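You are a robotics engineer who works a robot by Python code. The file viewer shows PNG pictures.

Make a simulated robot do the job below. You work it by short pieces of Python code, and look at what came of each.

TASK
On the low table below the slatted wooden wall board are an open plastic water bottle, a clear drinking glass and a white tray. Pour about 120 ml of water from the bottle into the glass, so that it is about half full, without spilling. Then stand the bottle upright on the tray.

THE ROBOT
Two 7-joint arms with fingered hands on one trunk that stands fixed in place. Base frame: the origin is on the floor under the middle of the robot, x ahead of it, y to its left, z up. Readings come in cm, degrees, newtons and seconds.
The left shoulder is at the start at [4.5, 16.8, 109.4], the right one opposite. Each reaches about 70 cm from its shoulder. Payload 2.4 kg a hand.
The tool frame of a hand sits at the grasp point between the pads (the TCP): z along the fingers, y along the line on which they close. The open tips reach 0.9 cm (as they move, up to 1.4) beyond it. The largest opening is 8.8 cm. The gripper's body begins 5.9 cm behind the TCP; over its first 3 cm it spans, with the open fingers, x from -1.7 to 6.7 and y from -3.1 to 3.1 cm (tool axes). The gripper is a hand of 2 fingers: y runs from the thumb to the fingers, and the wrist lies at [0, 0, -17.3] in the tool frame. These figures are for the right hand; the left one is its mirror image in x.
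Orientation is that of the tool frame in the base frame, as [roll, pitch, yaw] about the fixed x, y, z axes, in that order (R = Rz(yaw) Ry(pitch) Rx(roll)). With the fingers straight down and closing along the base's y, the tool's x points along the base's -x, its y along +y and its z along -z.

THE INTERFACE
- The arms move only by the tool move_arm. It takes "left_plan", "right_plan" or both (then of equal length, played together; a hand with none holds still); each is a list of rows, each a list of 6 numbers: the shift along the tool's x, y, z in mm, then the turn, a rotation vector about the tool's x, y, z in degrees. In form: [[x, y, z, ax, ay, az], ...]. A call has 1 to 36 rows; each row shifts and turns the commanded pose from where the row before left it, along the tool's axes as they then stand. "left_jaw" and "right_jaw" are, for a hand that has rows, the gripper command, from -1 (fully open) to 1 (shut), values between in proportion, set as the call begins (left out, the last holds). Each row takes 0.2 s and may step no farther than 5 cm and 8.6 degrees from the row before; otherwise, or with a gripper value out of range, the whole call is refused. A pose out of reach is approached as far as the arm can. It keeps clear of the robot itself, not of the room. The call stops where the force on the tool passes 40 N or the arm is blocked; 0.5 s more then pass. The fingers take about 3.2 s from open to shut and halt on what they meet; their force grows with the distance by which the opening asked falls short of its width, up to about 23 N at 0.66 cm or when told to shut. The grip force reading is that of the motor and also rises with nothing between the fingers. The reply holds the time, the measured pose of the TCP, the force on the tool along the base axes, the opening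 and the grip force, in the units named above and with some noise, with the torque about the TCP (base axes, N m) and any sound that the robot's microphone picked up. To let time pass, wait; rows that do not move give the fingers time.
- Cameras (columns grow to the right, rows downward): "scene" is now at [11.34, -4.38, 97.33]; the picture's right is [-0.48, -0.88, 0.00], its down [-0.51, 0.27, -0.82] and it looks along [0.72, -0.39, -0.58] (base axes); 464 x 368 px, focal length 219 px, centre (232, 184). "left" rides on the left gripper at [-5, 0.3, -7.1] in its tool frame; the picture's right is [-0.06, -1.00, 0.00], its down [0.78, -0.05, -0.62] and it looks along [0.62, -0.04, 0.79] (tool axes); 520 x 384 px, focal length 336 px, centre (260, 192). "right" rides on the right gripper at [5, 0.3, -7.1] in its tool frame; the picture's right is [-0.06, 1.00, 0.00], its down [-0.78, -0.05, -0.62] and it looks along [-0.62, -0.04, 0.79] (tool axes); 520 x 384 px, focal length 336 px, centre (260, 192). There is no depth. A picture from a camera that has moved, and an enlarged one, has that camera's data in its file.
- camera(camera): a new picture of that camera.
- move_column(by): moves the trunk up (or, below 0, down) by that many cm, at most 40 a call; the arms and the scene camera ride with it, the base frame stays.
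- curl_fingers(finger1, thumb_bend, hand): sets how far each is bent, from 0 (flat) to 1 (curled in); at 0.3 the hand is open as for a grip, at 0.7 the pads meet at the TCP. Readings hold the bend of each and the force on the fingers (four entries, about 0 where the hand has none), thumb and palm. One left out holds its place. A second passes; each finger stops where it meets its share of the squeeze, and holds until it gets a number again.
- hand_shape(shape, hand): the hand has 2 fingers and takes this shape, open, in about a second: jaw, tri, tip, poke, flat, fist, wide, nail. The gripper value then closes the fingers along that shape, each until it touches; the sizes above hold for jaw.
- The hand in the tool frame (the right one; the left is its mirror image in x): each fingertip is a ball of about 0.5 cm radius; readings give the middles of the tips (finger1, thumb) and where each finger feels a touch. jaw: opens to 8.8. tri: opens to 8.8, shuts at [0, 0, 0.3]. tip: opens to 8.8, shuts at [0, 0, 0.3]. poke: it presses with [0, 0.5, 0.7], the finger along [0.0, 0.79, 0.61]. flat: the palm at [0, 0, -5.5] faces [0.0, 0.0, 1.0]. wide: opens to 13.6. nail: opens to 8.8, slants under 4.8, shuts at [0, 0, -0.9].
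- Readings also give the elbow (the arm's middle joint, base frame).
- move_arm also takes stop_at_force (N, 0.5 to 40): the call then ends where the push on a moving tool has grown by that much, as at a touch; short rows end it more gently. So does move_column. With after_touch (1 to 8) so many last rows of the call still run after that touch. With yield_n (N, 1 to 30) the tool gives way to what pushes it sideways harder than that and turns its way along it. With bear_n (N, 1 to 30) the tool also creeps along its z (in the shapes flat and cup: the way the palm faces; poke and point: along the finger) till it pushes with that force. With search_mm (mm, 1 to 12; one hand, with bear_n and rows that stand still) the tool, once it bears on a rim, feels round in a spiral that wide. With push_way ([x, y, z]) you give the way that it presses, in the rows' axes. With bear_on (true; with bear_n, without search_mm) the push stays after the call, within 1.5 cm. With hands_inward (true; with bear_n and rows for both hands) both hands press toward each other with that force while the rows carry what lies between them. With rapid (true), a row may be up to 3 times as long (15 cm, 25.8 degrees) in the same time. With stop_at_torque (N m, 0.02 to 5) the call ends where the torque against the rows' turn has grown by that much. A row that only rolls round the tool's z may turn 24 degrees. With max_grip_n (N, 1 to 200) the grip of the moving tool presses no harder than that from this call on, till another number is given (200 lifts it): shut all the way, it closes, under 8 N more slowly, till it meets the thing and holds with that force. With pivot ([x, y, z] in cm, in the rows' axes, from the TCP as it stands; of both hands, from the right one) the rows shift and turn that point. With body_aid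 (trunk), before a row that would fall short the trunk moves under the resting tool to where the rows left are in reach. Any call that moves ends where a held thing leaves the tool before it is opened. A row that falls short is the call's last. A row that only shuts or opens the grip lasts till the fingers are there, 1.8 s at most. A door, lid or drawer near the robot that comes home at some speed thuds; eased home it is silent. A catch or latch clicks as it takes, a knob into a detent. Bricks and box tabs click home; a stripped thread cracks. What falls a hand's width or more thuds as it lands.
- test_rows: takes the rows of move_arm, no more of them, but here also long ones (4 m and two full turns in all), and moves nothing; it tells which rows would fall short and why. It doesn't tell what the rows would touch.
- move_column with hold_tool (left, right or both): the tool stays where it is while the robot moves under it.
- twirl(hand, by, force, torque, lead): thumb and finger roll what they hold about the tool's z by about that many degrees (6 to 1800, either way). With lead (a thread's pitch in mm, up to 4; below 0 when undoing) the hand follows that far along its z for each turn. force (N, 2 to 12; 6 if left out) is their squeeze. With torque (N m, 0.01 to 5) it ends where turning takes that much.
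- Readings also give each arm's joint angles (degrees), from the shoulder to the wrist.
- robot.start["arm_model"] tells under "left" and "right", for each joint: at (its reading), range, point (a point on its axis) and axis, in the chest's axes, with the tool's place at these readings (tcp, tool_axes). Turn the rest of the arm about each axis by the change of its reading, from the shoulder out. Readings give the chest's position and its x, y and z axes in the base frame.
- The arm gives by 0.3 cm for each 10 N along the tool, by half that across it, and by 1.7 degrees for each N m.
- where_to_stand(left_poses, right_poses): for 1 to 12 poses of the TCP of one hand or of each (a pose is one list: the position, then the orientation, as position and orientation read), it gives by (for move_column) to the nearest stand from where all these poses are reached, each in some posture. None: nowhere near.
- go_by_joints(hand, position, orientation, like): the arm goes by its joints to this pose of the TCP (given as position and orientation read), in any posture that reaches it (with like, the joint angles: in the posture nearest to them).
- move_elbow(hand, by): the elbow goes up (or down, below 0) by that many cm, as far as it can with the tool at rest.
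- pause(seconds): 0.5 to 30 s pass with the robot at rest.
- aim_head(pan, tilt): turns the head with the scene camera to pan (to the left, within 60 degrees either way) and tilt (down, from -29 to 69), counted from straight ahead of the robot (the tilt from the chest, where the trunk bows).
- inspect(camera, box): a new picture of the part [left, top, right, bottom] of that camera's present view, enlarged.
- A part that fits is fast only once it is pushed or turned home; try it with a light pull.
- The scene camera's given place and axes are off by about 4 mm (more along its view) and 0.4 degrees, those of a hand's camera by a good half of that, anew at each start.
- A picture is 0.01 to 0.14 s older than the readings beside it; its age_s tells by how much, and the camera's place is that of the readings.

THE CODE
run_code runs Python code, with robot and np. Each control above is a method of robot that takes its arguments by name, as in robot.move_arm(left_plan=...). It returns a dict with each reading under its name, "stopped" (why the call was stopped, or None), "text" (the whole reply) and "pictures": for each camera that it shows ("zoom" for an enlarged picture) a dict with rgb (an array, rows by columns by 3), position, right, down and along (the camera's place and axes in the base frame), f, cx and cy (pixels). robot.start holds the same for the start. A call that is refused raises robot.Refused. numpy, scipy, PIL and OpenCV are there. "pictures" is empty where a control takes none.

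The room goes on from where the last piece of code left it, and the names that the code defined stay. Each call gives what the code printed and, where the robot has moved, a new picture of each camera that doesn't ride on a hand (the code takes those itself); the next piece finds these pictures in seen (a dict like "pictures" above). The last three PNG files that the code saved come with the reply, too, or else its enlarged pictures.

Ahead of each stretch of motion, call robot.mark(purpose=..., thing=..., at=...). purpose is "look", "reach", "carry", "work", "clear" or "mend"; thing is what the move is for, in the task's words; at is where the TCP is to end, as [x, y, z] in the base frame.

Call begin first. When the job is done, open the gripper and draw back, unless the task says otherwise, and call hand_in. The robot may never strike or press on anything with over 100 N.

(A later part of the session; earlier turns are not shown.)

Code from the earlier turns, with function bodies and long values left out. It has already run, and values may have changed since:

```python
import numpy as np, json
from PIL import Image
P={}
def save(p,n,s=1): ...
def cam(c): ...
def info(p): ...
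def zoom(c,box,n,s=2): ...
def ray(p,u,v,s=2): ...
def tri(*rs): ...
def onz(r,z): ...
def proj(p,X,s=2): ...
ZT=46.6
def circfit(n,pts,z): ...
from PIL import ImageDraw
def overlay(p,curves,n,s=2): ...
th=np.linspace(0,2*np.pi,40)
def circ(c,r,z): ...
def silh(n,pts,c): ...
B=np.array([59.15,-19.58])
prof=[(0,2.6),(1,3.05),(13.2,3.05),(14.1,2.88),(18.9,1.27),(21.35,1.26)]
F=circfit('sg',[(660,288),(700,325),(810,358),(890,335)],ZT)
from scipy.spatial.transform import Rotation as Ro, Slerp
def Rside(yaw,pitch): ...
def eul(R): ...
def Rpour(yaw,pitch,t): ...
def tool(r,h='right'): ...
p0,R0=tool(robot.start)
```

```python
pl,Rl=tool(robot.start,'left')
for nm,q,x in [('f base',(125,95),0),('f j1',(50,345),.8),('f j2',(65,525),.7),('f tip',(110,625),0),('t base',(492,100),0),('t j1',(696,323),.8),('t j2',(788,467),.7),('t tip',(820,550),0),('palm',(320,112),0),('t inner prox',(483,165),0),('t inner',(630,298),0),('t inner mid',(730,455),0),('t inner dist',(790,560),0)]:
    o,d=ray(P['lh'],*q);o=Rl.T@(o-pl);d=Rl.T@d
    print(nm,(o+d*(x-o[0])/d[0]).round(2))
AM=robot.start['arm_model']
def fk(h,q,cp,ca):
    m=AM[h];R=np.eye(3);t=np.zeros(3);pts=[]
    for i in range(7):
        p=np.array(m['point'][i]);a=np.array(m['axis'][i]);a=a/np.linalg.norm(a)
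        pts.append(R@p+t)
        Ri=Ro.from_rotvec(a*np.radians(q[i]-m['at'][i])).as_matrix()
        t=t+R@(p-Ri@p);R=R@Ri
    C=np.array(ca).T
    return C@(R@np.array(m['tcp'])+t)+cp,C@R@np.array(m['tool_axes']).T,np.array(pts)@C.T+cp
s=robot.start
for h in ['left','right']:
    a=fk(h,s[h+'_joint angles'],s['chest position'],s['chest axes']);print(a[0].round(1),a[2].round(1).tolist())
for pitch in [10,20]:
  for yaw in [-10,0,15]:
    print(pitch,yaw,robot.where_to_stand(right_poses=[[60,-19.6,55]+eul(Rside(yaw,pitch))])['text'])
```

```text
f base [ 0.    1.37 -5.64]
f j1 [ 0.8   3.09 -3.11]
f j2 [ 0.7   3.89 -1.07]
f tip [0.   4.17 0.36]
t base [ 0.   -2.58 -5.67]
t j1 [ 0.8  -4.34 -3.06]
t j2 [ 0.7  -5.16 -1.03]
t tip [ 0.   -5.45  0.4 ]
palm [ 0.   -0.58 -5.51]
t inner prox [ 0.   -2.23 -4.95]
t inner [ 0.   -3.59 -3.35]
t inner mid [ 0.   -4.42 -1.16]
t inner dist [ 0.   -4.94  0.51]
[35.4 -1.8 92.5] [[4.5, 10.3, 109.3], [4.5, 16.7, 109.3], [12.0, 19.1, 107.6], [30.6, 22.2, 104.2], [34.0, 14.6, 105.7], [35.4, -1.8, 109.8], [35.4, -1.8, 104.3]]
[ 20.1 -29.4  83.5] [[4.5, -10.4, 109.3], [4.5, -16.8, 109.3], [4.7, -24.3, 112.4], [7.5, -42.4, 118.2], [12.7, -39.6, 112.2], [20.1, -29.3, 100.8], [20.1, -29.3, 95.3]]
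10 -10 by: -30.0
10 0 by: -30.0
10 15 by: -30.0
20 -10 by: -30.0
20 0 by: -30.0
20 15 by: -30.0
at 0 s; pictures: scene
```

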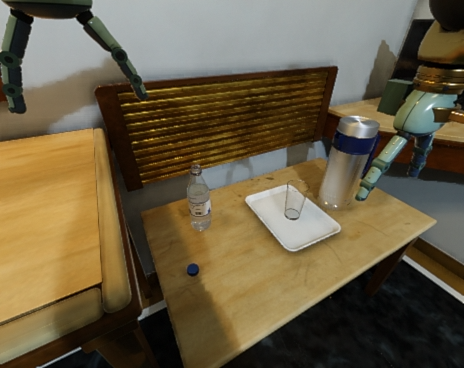

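```python
for x in [70,73,76,80,86]:
    print(x,robot.where_to_stand(right_poses=[[x,-16.8,79]+eul(Rside(0,2))])['text'])
FL=np.diag([-1,-1,1.])
def ik(p,R,q0,cp,ca,it=40):
    q=np.array(q0,float);lo,hi=np.array(AM['right']['range']).T
    def e(q):
        a,b,_=fk('right',q,cp,ca);return np.r_[p-a,20*Ro.from_matrix(R@b.T).as_rotvec()]
    for i in range(it):
        e0=e(q)
        if np.linalg.norm(e0)<0.02:break
        J=np.array([(e0-e(q+np.eye(7)[k]*.1))/.1 for k in range(7)]).T
        q=np.clip(q+J.T@np.linalg.solve(J@J.T+1e-3*np.eye(6),e0),lo,hi)
    return q,np.linalg.norm(e(q))
cp=np.array(s['chest position'])-[0,0,30];ca=s['chest axes']
def sim(way,q,p,R):
    for p1,R1 in way:
        sl=Slerp([0,1],Ro.from_matrix([R,R1]))
        for t in np.linspace(0,1,16)[1:]:
            q,er=ik(p+(np.array(p1)-p)*t,sl(t).as_matrix(),q,cp,ca)
        p,R=np.array(p1,float),R1
        pts=fk('right',q,cp,ca)[2]
        print(q.round(),round(er,2),'elbow',pts[3].round(),'wrist',pts[5].round())
for nm,Fm in [('cam up',np.eye(3)),('cam down',FL)]:
    print(nm)
    sim([([50,-18,58],Rside(-10,12)@Fm),([60,-19.7,56],Rside(-10,12)@Fm),([57,-36,60],Rpour(-35,12,45)@Fm),([56,-36,62],Rpour(-35,12,90)@Fm),([57.3,-42.8,56],Rside(-35,12)@Fm)],s['right_joint angles'],p0-[0,0,30],R0)
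```

```text
70 by: -30.0
73 by: -30.0
76 by: -30.0
80 by: None
86 by: None
cam up
[ -66.  147.   30.  112.   -3.  -82. -126.] 5.93 elbow [ 27. -30.  84.] wrist [ 35. -17.  65.]
[ -66.  147.   31.   86.   -2.  -63. -123.] 14.84 elbow [ 27. -30.  84.] wrist [ 44. -22.  68.]
[-66. 147.  15.  84.   3. -61. -68.] 2.08 elbow [ 27. -31.  84.] wrist [ 42. -29.  64.]
[-66. 147.  11.  87.  -6. -70. -18.] 0.95 elbow [ 27. -31.  84.] wrist [ 40. -29.  63.]
[ -66.  147.    9.   70.   10.  -52. -108.] 9.95 elbow [ 27. -31.  84.] wrist [ 45. -34.  66.]
cam down
[ 24.  34. -36. 111. -27. -58. -24.] 0.01 elbow [ 14. -31.  58.] wrist [ 33. -15.  62.]
[ 40.  25. -38.  79. -27. -41. -22.] 0.0 elbow [ 20. -27.  60.] wrist [ 43. -17.  60.]
[ 30.  28.  -8.  84. -25. -39.   9.] 0.02 elbow [ 17. -29.  58.] wrist [ 42. -28.  63.]
[ 26.  15.   9.  87. -22. -24.  31.] 0.01 elbow [ 16. -24.  56.] wrist [ 40. -29.  62.]
[ 38.  38. -25.  66. -28. -40. -13.] 0.0 elbow [ 18. -33.  62.] wrist [ 43. -33.  60.]
at 0 s; pictures: scene
```

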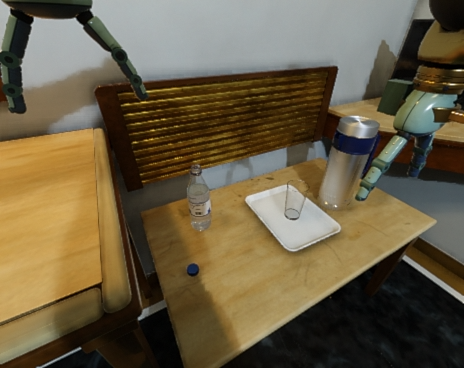

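```python
def show(r,keys=('stopped','time_s','right_position','right_orientation','right_force','right_wrist_torque','right_opening','right_grip_force','right_joint angles','right_elbow','chest position','left_position')):
    for k in keys: print(k,r.get(k))
# reference zooms before moving (for later calibration)
for n,c,b in [('r_a','right',[130,235,260,300]),('r_b','right',[350,135,420,190]),('s_a','scene',[225,160,300,215]),('s_b','scene',[160,245,230,295])]:
    P[n]=robot.inspect(camera=c,box=b)['pictures']['zoom']
robot.mark(purpose='reach',thing='water bottle',at=[20.4,-29.4,53.5])
r=robot.move_column(by=-10);show(r,('stopped','chest position','chest axes','left_position','right_position'))
P['right1']=cam('right');P['scene1']=cam('scene')
if r['stopped'] is None and r['chest position'][0]<7:
    r=robot.move_column(by=-20,hold_tool='left');print(r['text'])
P['right2']=cam('right');P['scene2']=cam('scene')
save(P['right1'],'right1.png',2);save(P['scene2'],'scene2.png',2)
```

```text
stopped None
chest position [4.5, -0.14, 99.57]
chest axes [[0.9855, 0.0002, -0.1696], [0.0, 1.0, 0.0013], [0.1696, -0.0013, 0.9855]]
left_position [35.75, -1.83, 82.44]
right_position [20.34, -29.41, 72.91]
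time_s: 5.5
left_position: [35.76, -1.85, 82.45]
left_orientation: [179.9, -0.1, -179.9]
left_force: [-0.3, 0.7, 0.4]
left_wrist_torque: [-0.04, 0.0, 0.01]
left_opening: 8.77
left_grip_force: 0.1
left_shape: jaw
left_bend: [0.3, 0.3]
left_finger forces: [0.0, 0.0, 0.1, 0.0, 0.0, 0.0]
left_fingertips: [[0.01, 4.85, 0.35], [0.06, -5.09, 0.31]]
left_joint angles: [128.6, 12.9, -62.9, 101.1, -64.8, 115.4, 8.2]
left_elbow: [35.98, 20.61, 87.86]
right_position: [19.87, -29.5, 50.34]
right_orientation: [179.9, -13.1, -179.9]
right_force: [-0.3, -0.1, -0.3]
right_wrist_torque: [0.05, 0.02, 0.02]
right_opening: 8.81
right_grip_force: 0.0
right_shape: jaw
right_bend: [0.3, 0.3]
right_finger forces: [0.0, 0.1, 0.1, 0.1, 0.0, 0.1]
right_fingertips: [[0.05, 4.97, 0.47], [-0.06, -4.96, 0.36]]
right_joint angles: [1.4, 116.1, -36.5, 144.2, 69.0, -44.0, -34.1]
right_elbow: [16.47, -41.82, 87.94]
trunk travel left (down, up): [-2.4, 82.5]
chest position: [9.27, -0.1, 79.61]
chest axes: [[0.9331, 0.0005, -0.3595], [0.0, 1.0, 0.0013], [0.3595, -0.0012, 0.9331]]
head pan, tilt: [-28.5, 35.0]
at 5 s; pictures: scene, right1.png, scene2.png
```

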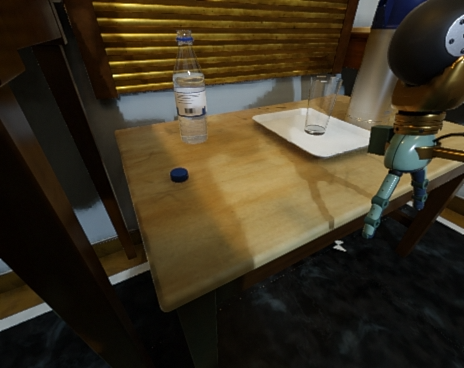

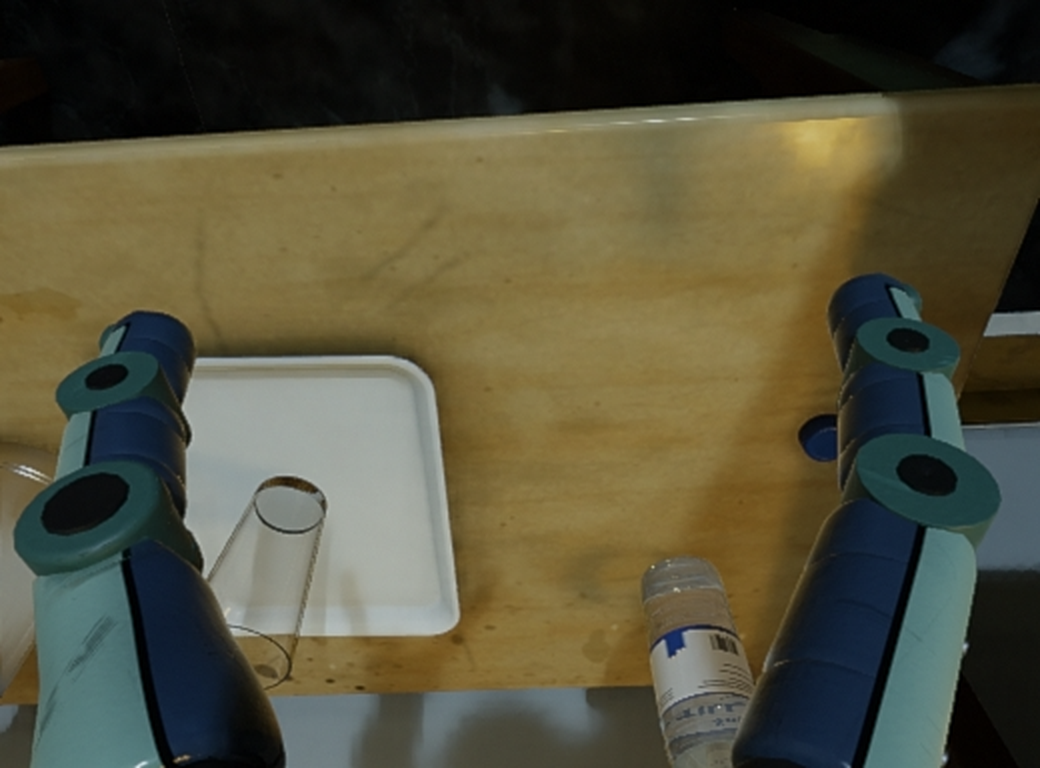

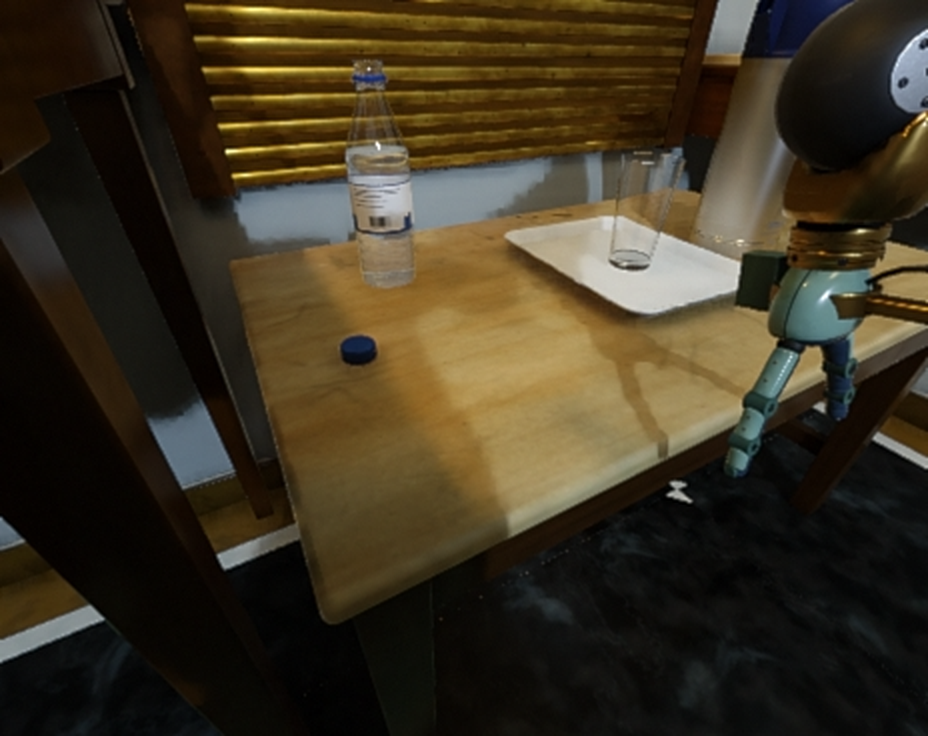

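```python
r2=r
print(info(P['scene2']));print(info(P['scene1']))
zoom('scene',[150,22,230,150],'sb3');zoom('scene',[290,68,355,140],'sg3');zoom('scene',[150,155,210,195],'sc3')
```

```text
{'position': [12.78, -4.34, 67.82], 'right': [-0.477, -0.879, 0.001], 'down': [-0.507, 0.274, -0.817], 'along': [0.718, -0.39, -0.577], 'f': 219.3, 'cx': 232.0, 'cy': 184.0, 'age_s': 0.052}
{'position': [11.72, -4.36, 87.23], 'right': [-0.477, -0.879, 0.0], 'down': [-0.506, 0.274, -0.818], 'along': [0.718, -0.39, -0.576], 'f': 219.3, 'cx': 232.0, 'cy': 184.0, 'age_s': 0.055}
at 5 s; pictures: sb3.png, sg3.png, sc3.png
```

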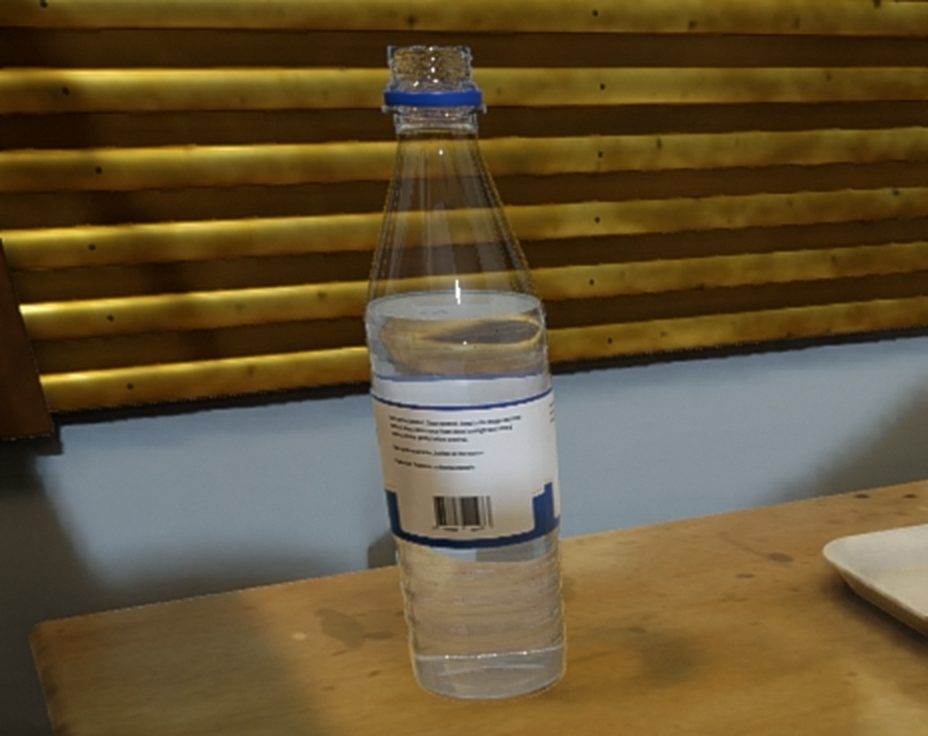

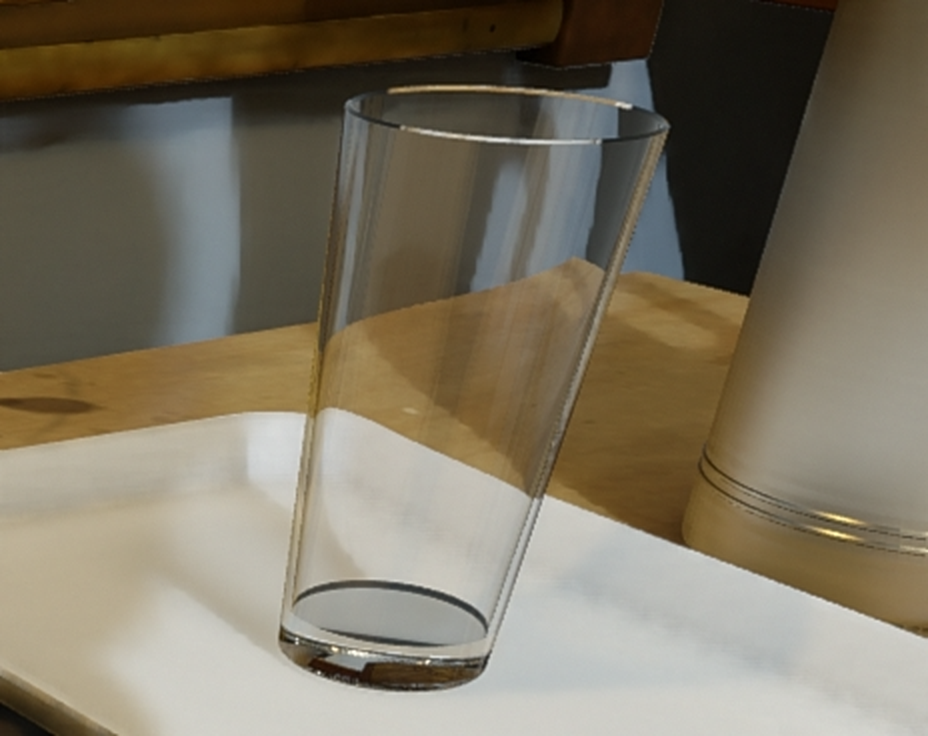

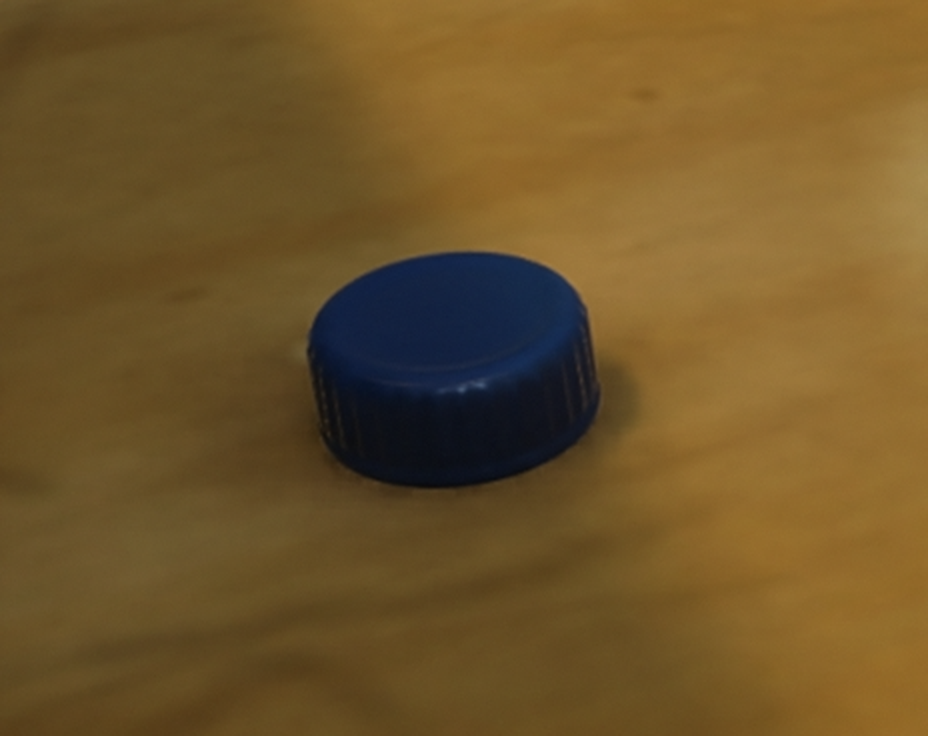

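```python
save(P['r_b'],'r_b.png',2);save(P['s_b'],'s_b.png',2);zoom('scene',[340,110,464,250],'rh3')
```

```text
at 5 s; pictures: r_b.png, s_b.png, rh3.png
```

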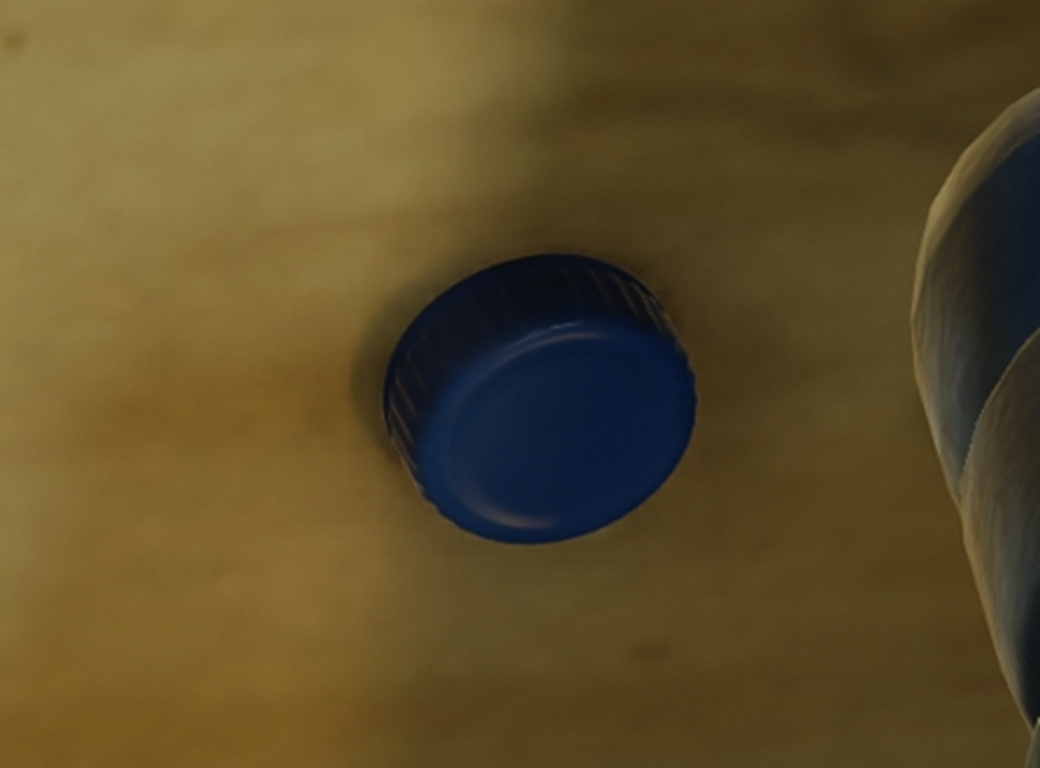

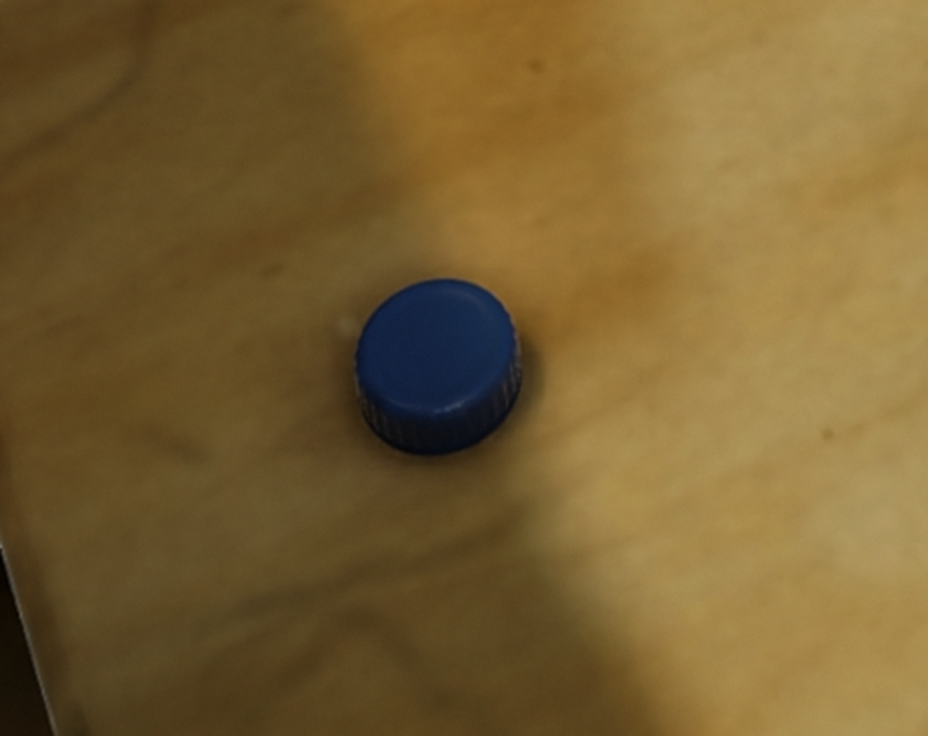

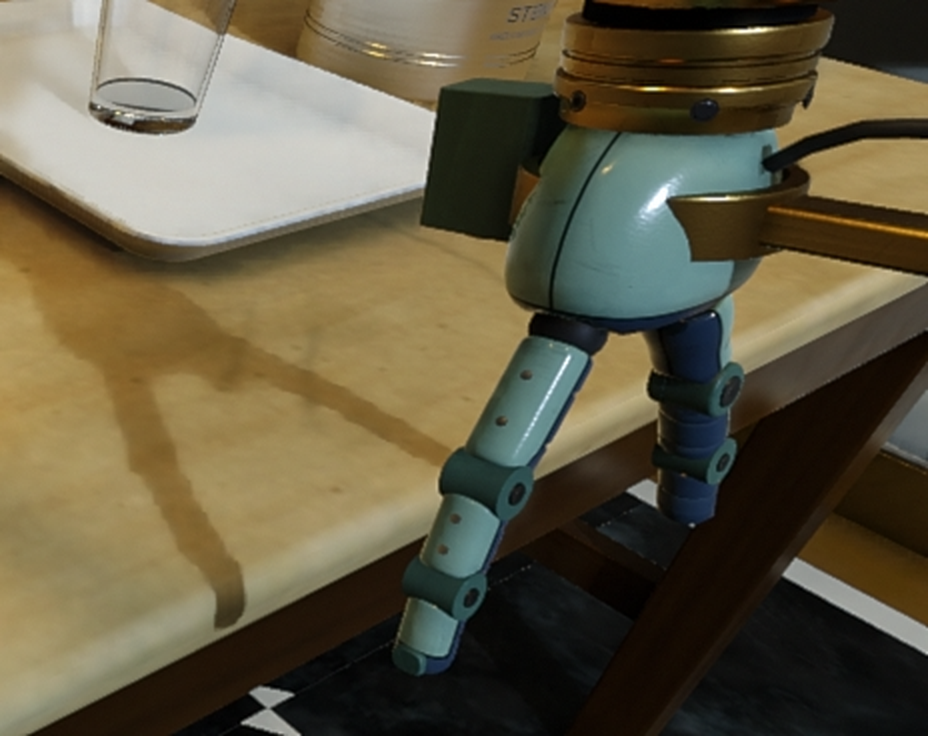

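```python
from scipy.optimize import least_squares
obs={'mouth':[('sm',433,157),('rm',547,581),('sb3',430,47)],
'water':[('sb',405,299),('rb',526,437),('sb3',455,305)],
'rim':[('sg2',508,190),('rg',461,592),('sg3',506,114)],
'stain':[('sg2',124,90),('right0',305,553),('sg3',45,405)],
'stain2':[('sg',57,237),('rt',888,741),('sb',767,351),('sb3',779,557)],
'spot':[('sb',214,523),('rb',597,245),('sb3',299,636)],
'cap':[('s_b',437,346),('r_b',557,434),('sc3',447,318)],
'dot':[('s_b',535,66),('r_b',647,651),('sc3',643,94)]}
def tip(r,h,i):
    p,R=tool(r,h);return p+R@np.array(r[h+'_fingertips'][i])
known=[('lh',110,625,tip(s,'left',0)),('lh',820,550,tip(s,'left',1)),('sf',471,592,tip(s,'right',0)),('sf',787,447,tip(s,'right',1)),('rh3',425,651,tip(r2,'right',0)),('rh3',686,501,tip(r2,'right',1))]
def which(n): return 'r' if n in('rm','rb','rg','rt','right0','r_b','right1') else 's'
def corr(p,e):
    M=np.array([p['right'],p['down'],p['along']],float).T
    M2=M@Ro.from_rotvec(np.radians(e[3:])).as_matrix()
    q=dict(p);q['position']=np.array(p['position'])+M@e[:3];q['right'],q['down'],q['along']=M2.T;return q
names=list(obs)
X0=np.array([tri(*[ray(P[n],u,v) for n,u,v in obs[k]])[0] for k in names])
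def res(x):
    E={'s':x[:6],'r':x[6:12]};X=x[12:].reshape(-1,3);out=[x[:3]/[.3,.3,.5],x[3:6]/.3,x[6:9]/.2,x[9:12]/.25]
    for k,Xk in zip(names,X):
        for n,u,v in obs[k]:
            out.append((proj(corr(P[n],E[which(n)]),Xk)[0]-[u,v])/2/P[n]['f']/0.0012)
    for n,u,v,Xk in known: out.append((proj(corr(P[n],E['s']),Xk)[0]-[u,v])/2/P[n]['f']/0.006)
    return np.concatenate(out)
sol=least_squares(res,np.r_[np.zeros(12),X0.ravel()])
print(sol.x[:12].round(2),sol.fun[12:].round(1))
for k,a,b in zip(names,X0,sol.x[12:].reshape(-1,3)):print(k,a,b.round(2))
ES,ER=sol.x[:6],sol.x[6:12]
p2,R2=tool(r2)
for q in [(422,222),(508,238),(441,88)]:
    o,d=ray(corr(P['rh3'],ES),*q);o=R2.T@(o-p2);d=R2.T@d
    print([ (o+d*(y-o[1])/d[1]).round(2).tolist() for y in (0.8,1.5)])
```

```text
[-0.68 -0.38 -0.67 -1.35  0.54 -0.04 -0.56 -0.04  0.92  0.59  0.45 -0.27] [  2.5  -1.2   5.    3.9   2.7   3.8   1.6  -3.    4.4   2.2   2.5   3.4
  -2.4  -4.3   1.   -1.3   2.4   1.3  -2.6  -4.4  -0.8  -4.7  -0.2  -1.2
  -0.7  -3.    1.4  -3.2  -0.8  -2.8   1.5   1.    1.5  -3.7   2.9   0.
   0.9   2.4   2.   -8.8   8.    2.5   4.1   6.8  -3.1  28.4 -21.5  -1.6
 -11.5 -17.7   0.    1.4   1.9  -0.2   0.2   0.8  -0.1  -0.8  -0.8  -0.5
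  -1.8  -1.5]
mouth [ 59.33 -19.64  67.8 ] [ 59.24 -19.46  67.04]
water [ 59.33 -19.62  60.47] [ 59.19 -19.42  59.67]
rim [ 48.75 -47.25  58.99] [ 48.24 -46.93  58.49]
stain [ 70.9  -54.82  46.31] [ 70.06 -54.39  45.4 ]
stain2 [ 66.62 -37.77  46.52] [ 65.87 -37.45  45.58]
spot [ 67.15 -13.62  46.78] [ 66.89 -13.31  45.74]
cap [ 44.89 -11.46  48.08] [ 44.89 -11.12  47.19]
dot [ 44.58 -13.32  52.42] [ 44.74 -13.06  50.87]
[[-3.79, 0.8, -6.97], [-3.38, 1.5, -7.23]]
[[-1.95, 0.8, -7.03], [-1.59, 1.5, -7.28]]
[[-3.86, 0.8, -9.93], [-3.44, 1.5, -10.1]]
at 5 s; pictures: none, as the robot has not moved
```

```python
obs['dot']=[('s_b',270,271),('r_b',647,651),('sc3',183,295)]
X0=np.array([tri(*[ray(P[n],u,v) for n,u,v in obs[k]])[0] for k in names])
sol=least_squares(res,np.r_[np.zeros(12),X0.ravel()])
print(sol.x[:12].round(2),sol.fun[12:].round(1))
for k,a,b in zip(names,X0,sol.x[12:].reshape(-1,3)):print(k,a,b.round(2))
ES,ER=sol.x[:6],sol.x[6:12]
```

```text
[-0.24  0.3  -0.51  0.25 -0.01 -0.14  0.07  0.07 -0.08 -0.04  0.05 -0.03] [ 0.5  0.1 -0.1  0.  -0.4 -0.   0.  -0.1 -0.2 -0.2 -0.2 -0.1  0.3  0.2
  0.1  0.3  0.1  0.1 -0.1 -0.2 -0.1 -0.3 -0.1 -0.1 -0.1  0.3 -0.1  0.6
 -0.1  0.6  0.2 -0.1  0.1  0.2 -0.4 -0.2 -0.4 -0.2 -0.2 -0.6  0.1 -0.4
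  0.1  0.1  0.2 -0.5  0.6  0.2  0.2  0.4 -0.8  0.   0.8 -0.4  0.   0.8
  0.5 -0.2 -0.4  0.3 -0.6 -0.5]
mouth [ 59.33 -19.64  67.8 ] [ 59.46 -19.36  67.91]
water [ 59.33 -19.62  60.47] [ 59.5  -19.35  60.51]
rim [ 48.75 -47.25  58.99] [ 48.65 -47.02  59.22]
stain [ 70.9  -54.82  46.31] [ 70.89 -54.6   46.58]
stain2 [ 66.62 -37.77  46.52] [ 66.71 -37.57  46.62]
spot [ 67.15 -13.62  46.78] [ 67.45 -13.31  46.68]
cap [ 44.89 -11.46  48.08] [ 45.08 -11.17  47.86]
dot [48.95 -9.33 46.78] [49.16 -9.01 46.57]
at 5 s; pictures: none, as the robot has not moved
```

```python
B=np.array([59.48,-19.35]);G=np.array([48.65,-47.02]);ZR=59.2
for n in ['sb3','sg3','sg2','sg','sm']: P[n+'c']=corr(P[n],ES)
for n in ['rg','rt','rm']: P[n+'c']=corr(P[n],ER)
print(np.array(silh('sb3c',[(390,50),(471,50),(395,130),(479,130),(383,215),(508,215),(367,300),(541,297),(364,322),(547,318),(371,395),(553,390),(394,535),(561,525),(402,590),(563,580),(412,660),(567,655),(425,690),(556,686)],B)).tolist())
print(np.array(silh('sg3c',[(344,103),(670,125),(312,380),(572,420),(279,632),(492,655),(280,650),(487,670),(292,607),(487,630)],G)).tolist())
print(circfit('rmc',[(399,592),(560,505),(694,570),(530,659)],67.9),circfit('rmc',[(415,592),(560,519),(676,570),(530,646)],67.9))
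print(circfit('rgc',[(273,570),(420,466),(592,521),(650,615),(510,718),(358,682)],ZR),circfit('rgc',[(282,570),(420,473),(589,530),(640,615),(510,712),(361,676)],ZR))
for z in [47.9,48.1,48.3]: print(z,circfit('rgc',[(500,185),(590,118),(722,215),(630,289),(540,262)],z))
for z in [46.8,47.0,47.2]: print(z,circfit('sg3c',[(281,653),(310,675),(400,690),(460,685),(484,672)],z))
prof=np.array([(0.1,2.5),(0.8,3.05),(13.3,3.08),(13.9,2.93),(18.8,1.2),(19.3,1.1),(21.3,1.1)])
hs=np.linspace(0.1,21.3,800);rs=np.interp(hs,*prof.T);dh=hs[1]-hs[0]
def Vb(t,head=0):
    t=np.radians(t); a=(21.3*np.cos(t)-1.1*np.sin(t)+head-hs*np.cos(t))/np.sin(t); u=np.clip(a/rs,-1,1)
    return (rs**2*(np.pi/2+np.arcsin(u)+u*np.sqrt(1-u*u))).sum()*dh
V0=(np.pi*rs**2)[hs<13.9].sum()*dh;print(V0,(np.pi*rs**2).sum()*dh)
for t in range(66,92,2):print(t,round(V0-Vb(t)),round(V0-Vb(t,.5)))
```

```text
[[21.23, 1.22], [21.24, -1.31], [19.1, 1.35], [19.08, -1.35], [16.7, 2.07], [16.64, -2.08], [14.16, 2.97], [14.12, -3.02], [13.48, 3.17], [13.44, -3.18], [11.1, 3.28], [11.05, -3.23], [6.07, 3.16], [6.13, -3.22], [3.92, 3.15], [3.95, -3.16], [1.02, 3.13], [0.79, -3.13], [-0.33, 2.78], [-0.57, -2.59]]
[[12.67, 3.34], [12.65, -3.23], [6.82, 2.89], [6.53, -2.84], [0.78, 2.51], [0.91, -2.45], [0.32, 2.4], [0.53, -2.42], [1.43, 2.32], [1.49, -2.2]]
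(array([ 59.52, -19.35]), np.float64(1.29), array([-0.03,  0.03, -0.03,  0.03])) (array([ 59.51, -19.37]), np.float64(1.1), array([ 0.02, -0.02,  0.02, -0.02]))
(array([ 48.8 , -47.04]), np.float64(3.29), array([-0.01,  0.  ,  0.  ,  0.  , -0.01,  0.02])) (array([ 48.8 , -47.05]), np.float64(3.11), array([-0.  ,  0.  , -0.01,  0.01, -0.  ,  0.  ]))
47.9 (array([ 48.98, -47.03]), np.float64(2.34), array([-0.03,  0.01, -0.  , -0.02,  0.04]))
48.1 (array([ 48.82, -46.95]), np.float64(2.34), array([-0.03,  0.01,  0.  , -0.02,  0.04]))
48.3 (array([ 48.67, -46.86]), np.float64(2.32), array([-0.03,  0.01, -0.  , -0.02,  0.04]))
46.8 (array([ 49.4 , -47.72]), np.float64(2.51), array([-0.06,  0.1 , -0.07, -0.01,  0.04]))
47.0 (array([ 49.04, -47.3 ]), np.float64(2.48), array([-0.06,  0.1 , -0.07, -0.01,  0.04]))
47.2 (array([ 48.7 , -46.89]), np.float64(2.46), array([-0.05,  0.1 , -0.07, -0.01,  0.03]))
403.47070073097547 482.4011217876951
66 -58 -71
68 -52 -67
70 -43 -61
72 -32 -54
74 -19 -44
76 0 -31
78 25 -12
80 59 14
82 100 50
84 144 92
86 190 136
88 235 182
90 279 228
at 5 s; pictures: none, as the robot has not moved
```

```python
G=np.array([48.75,-47.03])
def rows_from(p,R,poses):
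    out=[]
    for p1,R1 in poses:
        out.append(np.r_[R.T@(p1-p)*10,Ro.from_matrix(R.T@R1).as_rotvec(degrees=True)].tolist());p,R=p1,R1
    return out
def sm(t): return t*t*(3-2*t)
def bez(pts,t):
    pts=[np.array(p,float) for p in pts]
    while len(pts)>1: pts=[a+(b-a)*t for a,b in zip(pts,pts[1:])]
    return pts[0]
Rg=Rside(-10,12)@FL
Cg=np.r_[B,ZT+9.2]; pg=Cg+0.9*Rg[:,2]
ppre=pg-9*Rg[:,2]
sl=Slerp([0,1],Ro.from_matrix([R2,Rg]))
N=20
poses=[(bez([p2,[24,-28,58],ppre-9*Rg[:,2],ppre],sm(t)),sl(sm(min(1,t/0.9))).as_matrix()) for t in np.arange(1,N+1)/N]
for p,R in poses[::2]: print(p.round(1),(p+R@[6.7,0,-6]).round(1),(p+R@[0,0,-17.3]).round(1))
rows=rows_from(p2,R2,poses);print(np.linalg.norm(np.array(rows)[:,:3],axis=1).max(),np.linalg.norm(np.array(rows)[:,3:],axis=1).max())
t=robot.test_rows(right_plan=rows);print(t['text'])
```

```text
[ 20.  -29.5  50.5] [ 14.7 -29.5  57.8] [ 23.6 -29.5  67.4]
[ 20.8 -29.1  51.7] [ 14.8 -29.   58.4] [ 22.7 -29.   68.9]
[ 22.8 -28.1  53.5] [ 15.7 -27.8  59. ] [ 21.6 -27.8  70.7]
[ 26.3 -26.4  55.4] [ 18.2 -25.8  59.1] [ 21.2 -25.6  71.9]
[ 31.3 -23.9  56.9] [ 22.4 -23.1  58.4] [ 22.1 -22.6  71.5]
[ 36.9 -21.3  57.9] [ 28.1 -20.3  57. ] [ 24.3 -19.5  69.6]
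[ 42.5 -19.3  58.2] [ 34.  -18.1  55.3] [ 27.5 -16.9  66.7]
[ 47.  -18.1  58.1] [ 39.2 -16.9  53.7] [ 30.8 -15.4  63.7]
[ 50.  -17.8  57.8] [ 42.8 -16.6  52.6] [ 33.4 -14.9  61.6]
[ 51.5 -17.9  57.5] [ 44.3 -16.7  52.2] [ 34.8 -15.   61.1]
31.64880123069077 7.597121829141282
right hand would fall short: row 2, 3, 4, 5, 6, 7, 8, 9 (row 2: joint 4 at its end (1 is at the shoulder); short by 0.6 cm and 2.0 degrees; another posture of the arm reaches the last pose; with body_aid the robot looks for a place from which the rows are in reach)
right fingertips at the last pose, as now bent (base frame): [[52.7, -13.2, 57.4], [50.9, -22.9, 57.4]]
at 5 s; pictures: scene
```

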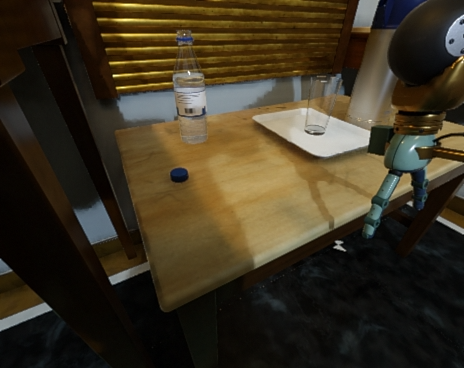

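```python
w0=p2-17.3*R2[:,2];w1=ppre-17.3*Rg[:,2]
poses=[]
for t in np.arange(1,N+1)/N:
    R=sl(sm(min(1,t/0.9))).as_matrix();w=bez([w0,[29,-29,69],[30,-17,64],w1],sm(t));poses.append((w+17.3*R[:,2],R))
for p,R in poses[::2]: print(p.round(1),(p+R@[6.7,0,-6]).round(1),np.linalg.norm(p+R@[0,0,-17.3]-[10.8,-16.7,79]).round(1))
rows=rows_from(p2,R2,poses)
t=robot.test_rows(right_plan=rows);print(t['text'])
if 'fall short' not in t['text']:
    robot.mark(purpose='reach',thing='water bottle',at=pg.round(1).tolist())
    r=robot.move_arm(right_plan=rows,right_jaw=-1);show(r);print(ppre,eul(Rg))
    cmd=(ppre,Rg)
    P['right3']=cam('right');P['scene3']=cam('scene')
    ov=[circ(B,rr,ZT+h) for h,rr in [(6,3.2),(11,3.2),(13.9,2.95),(21.3,1.28)]]
    overlay(corr(P['right3'],ER),ov,'right3.png');save(P['scene3'],'scene3.png',2)
```

```text
[ 20.2 -29.5  50.3] [ 15.  -29.5  57.6] 21.8
[ 22.8 -29.4  50.3] [ 16.8 -29.3  57. ] 22.0
[ 27.2 -28.9  50.3] [ 20.1 -28.6  55.8] 22.4
[ 32.5 -27.6  50.8] [ 24.4 -27.1  54.5] 22.7
[ 38.  -25.6  51.9] [ 29.2 -24.8  53.4] 23.2
[ 42.8 -23.2  53.5] [ 33.9 -22.2  52.7] 24.2
[ 46.5 -21.   55.4] [ 38.  -19.8  52.5] 25.8
[ 49.1 -19.3  57. ] [ 41.3 -18.1  52.6] 27.6
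[ 50.8 -18.4  57.8] [ 43.5 -17.2  52.6] 29.1
[ 51.6 -18.   57.5] [ 44.4 -16.8  52.2] 30.0
every row is in reach
right fingertips at the last pose, as now bent (base frame): [[52.7, -13.2, 57.4], [50.9, -22.9, 57.4]]
stopped None
time_s 10.4
right_position [51.43, -17.94, 57.66]
right_orientation [179.1, 77.8, 169.2]
right_force [0.5, 0.6, -0.2]
right_wrist_torque [0.0, -0.01, 0.01]
right_opening 8.81
right_grip_force 0.2
right_joint angles [29.8, 37.6, -34.5, 123.4, -30.7, -62.5, -23.5]
right_elbow [16.75, -32.03, 57.16]
chest position [9.35, -0.1, 79.52]
left_position [35.79, -1.83, 82.39]
[ 51.67737254 -17.97418626  57.4840847 ] [180.0, 78.0, 170.0]
at 10 s; pictures: scene, right3.png, scene3.png
```

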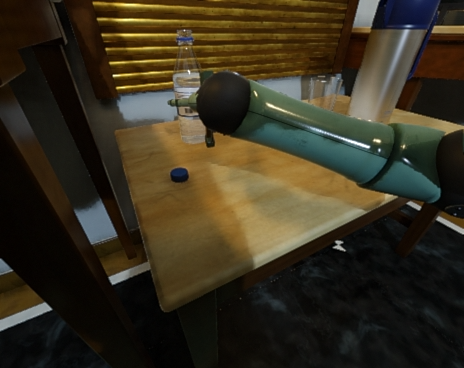

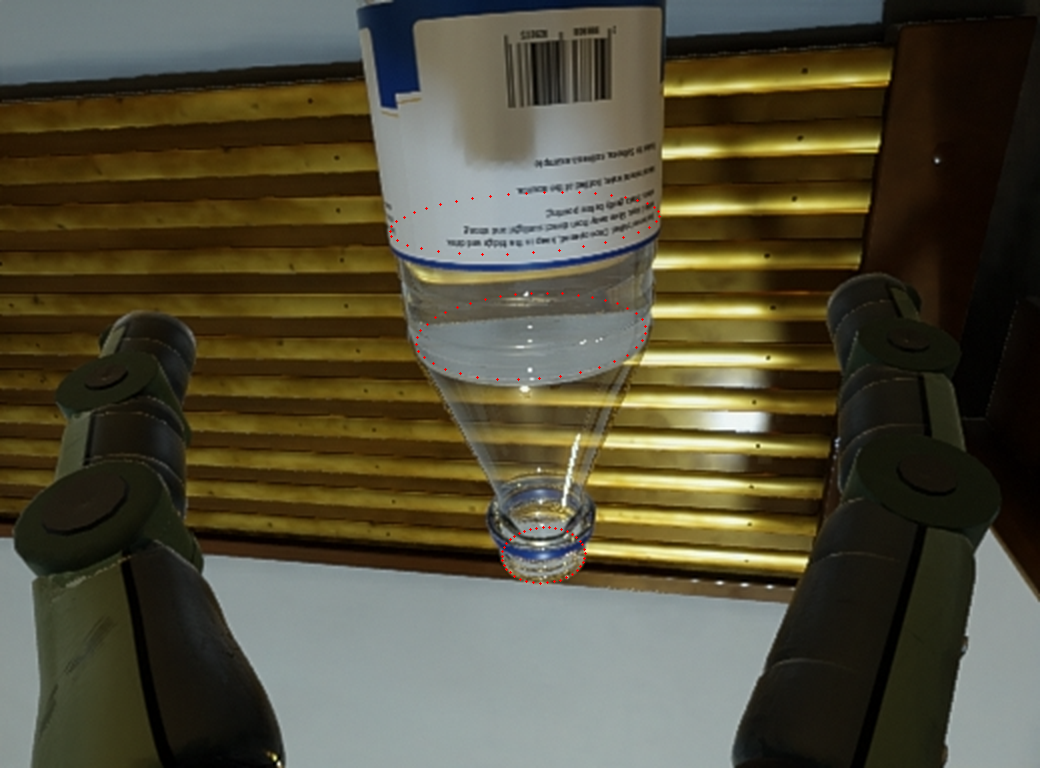

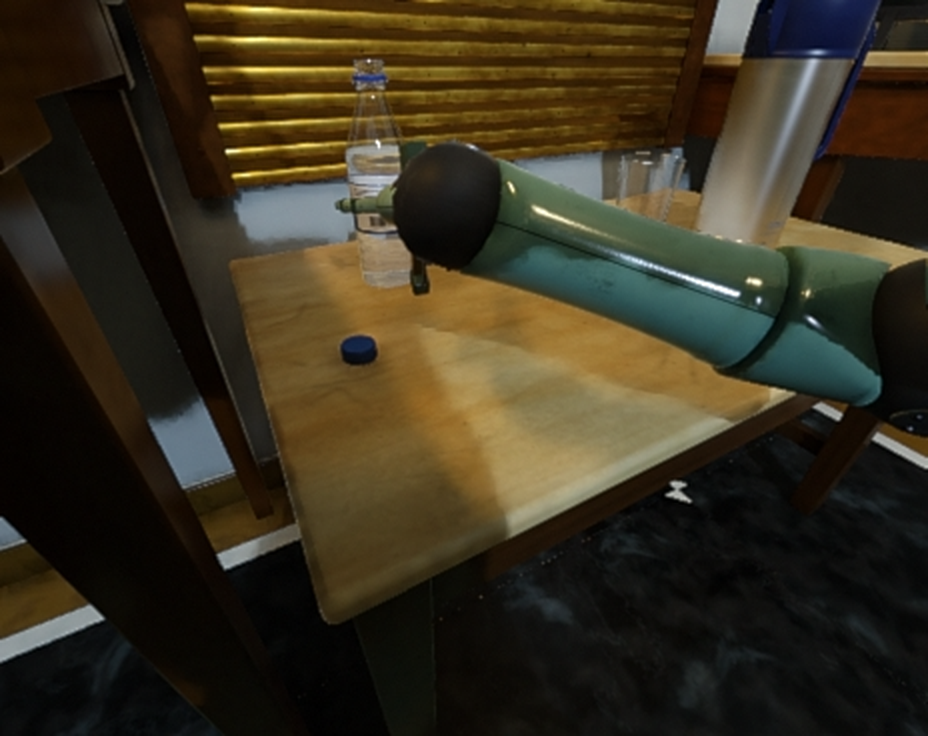

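```python
def go(poses,**k):
    global cmd
    r=robot.move_arm(right_plan=rows_from(*cmd,poses),**k)
    cmd=poses[-1] if r['stopped'] is None else tool(r)
    return r
pg2=pg+0.15*Rg[:,2]
r=go([(ppre+(pg2-ppre)*sm(t),Rg) for t in np.arange(1,9)/8]);show(r,('stopped','right_position','right_orientation','right_force'))
if r['stopped'] is None:
    r=robot.move_arm(right_plan=[[0]*6]*8,right_jaw=1,max_grip_n=15);print(r['text'])
rgr=r
P['right4']=cam('right');overlay(corr(P['right4'],ER),ov,'right4.png');zoom('scene',[150,22,250,150],'sb4');overlay(corr(P['sb4'],ES),ov,'sb4.png')
```

```text
stopped None
right_position [60.25, -19.45, 55.62]
right_orientation [179.1, 77.8, 169.2]
right_force [-0.3, 0.8, -0.8]
time_s: 15.6
left_position: [35.79, -1.83, 82.39]
left_orientation: [179.9, -0.1, -179.9]
left_force: [0.0, 0.2, -0.5]
left_mean force: [0.06, 0.11, 0.19]
left_wrist_torque: [0.02, 0.01, 0.0]
left_opening: 8.77
left_grip_force: 0.0
left_shape: jaw
left_bend: [0.3, 0.3]
left_finger forces: [0.0, 0.0, 0.0, 0.1, 0.0, 0.0]
left_fingertips: [[0.01, 4.85, 0.35], [0.06, -5.09, 0.31]]
left_joint angles: [128.6, 12.8, -62.9, 101.2, -64.8, 115.3, 8.3]
left_elbow: [35.98, 20.61, 87.86]
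right_position: [60.26, -19.45, 55.64]
right_orientation: [179.2, 77.8, 169.2]
right_force: [1.5, 0.0, 0.3]
right_mean force: [0.75, 0.13, 0.33]
right_wrist_torque: [0.03, 0.01, -0.02]
right_opening: 5.08
right_grip_force: 14.7
right_shape: jaw
right_bend: [0.47, 0.47]
right_finger forces: [13.9, 0.1, 0.0, 0.0, 14.9, 0.0]
right_fingertips: [[-0.03, 3.0, 0.28], [-0.03, -3.15, 0.33]]
right_touch: [[-0.01, 2.99, -0.01], [0.02, -2.97, -0.19]]
right_joint angles: [43.0, 31.2, -35.0, 99.2, -27.3, -49.5, -23.2]
right_elbow: [21.71, -29.66, 57.38]
right joints allow a turn about the tool's z of: [180.0, -220.0]
trunk travel left (down, up): [-2.4, 82.5]
chest position: [9.38, -0.1, 79.52]
chest axes: [[0.9329, 0.0003, -0.3602], [0.0, 1.0, 0.0007], [0.3602, -0.0006, 0.9329]]
head pan, tilt: [-28.5, 35.0]
at 16 s; pictures: scene, right4.png, sb4.png
```

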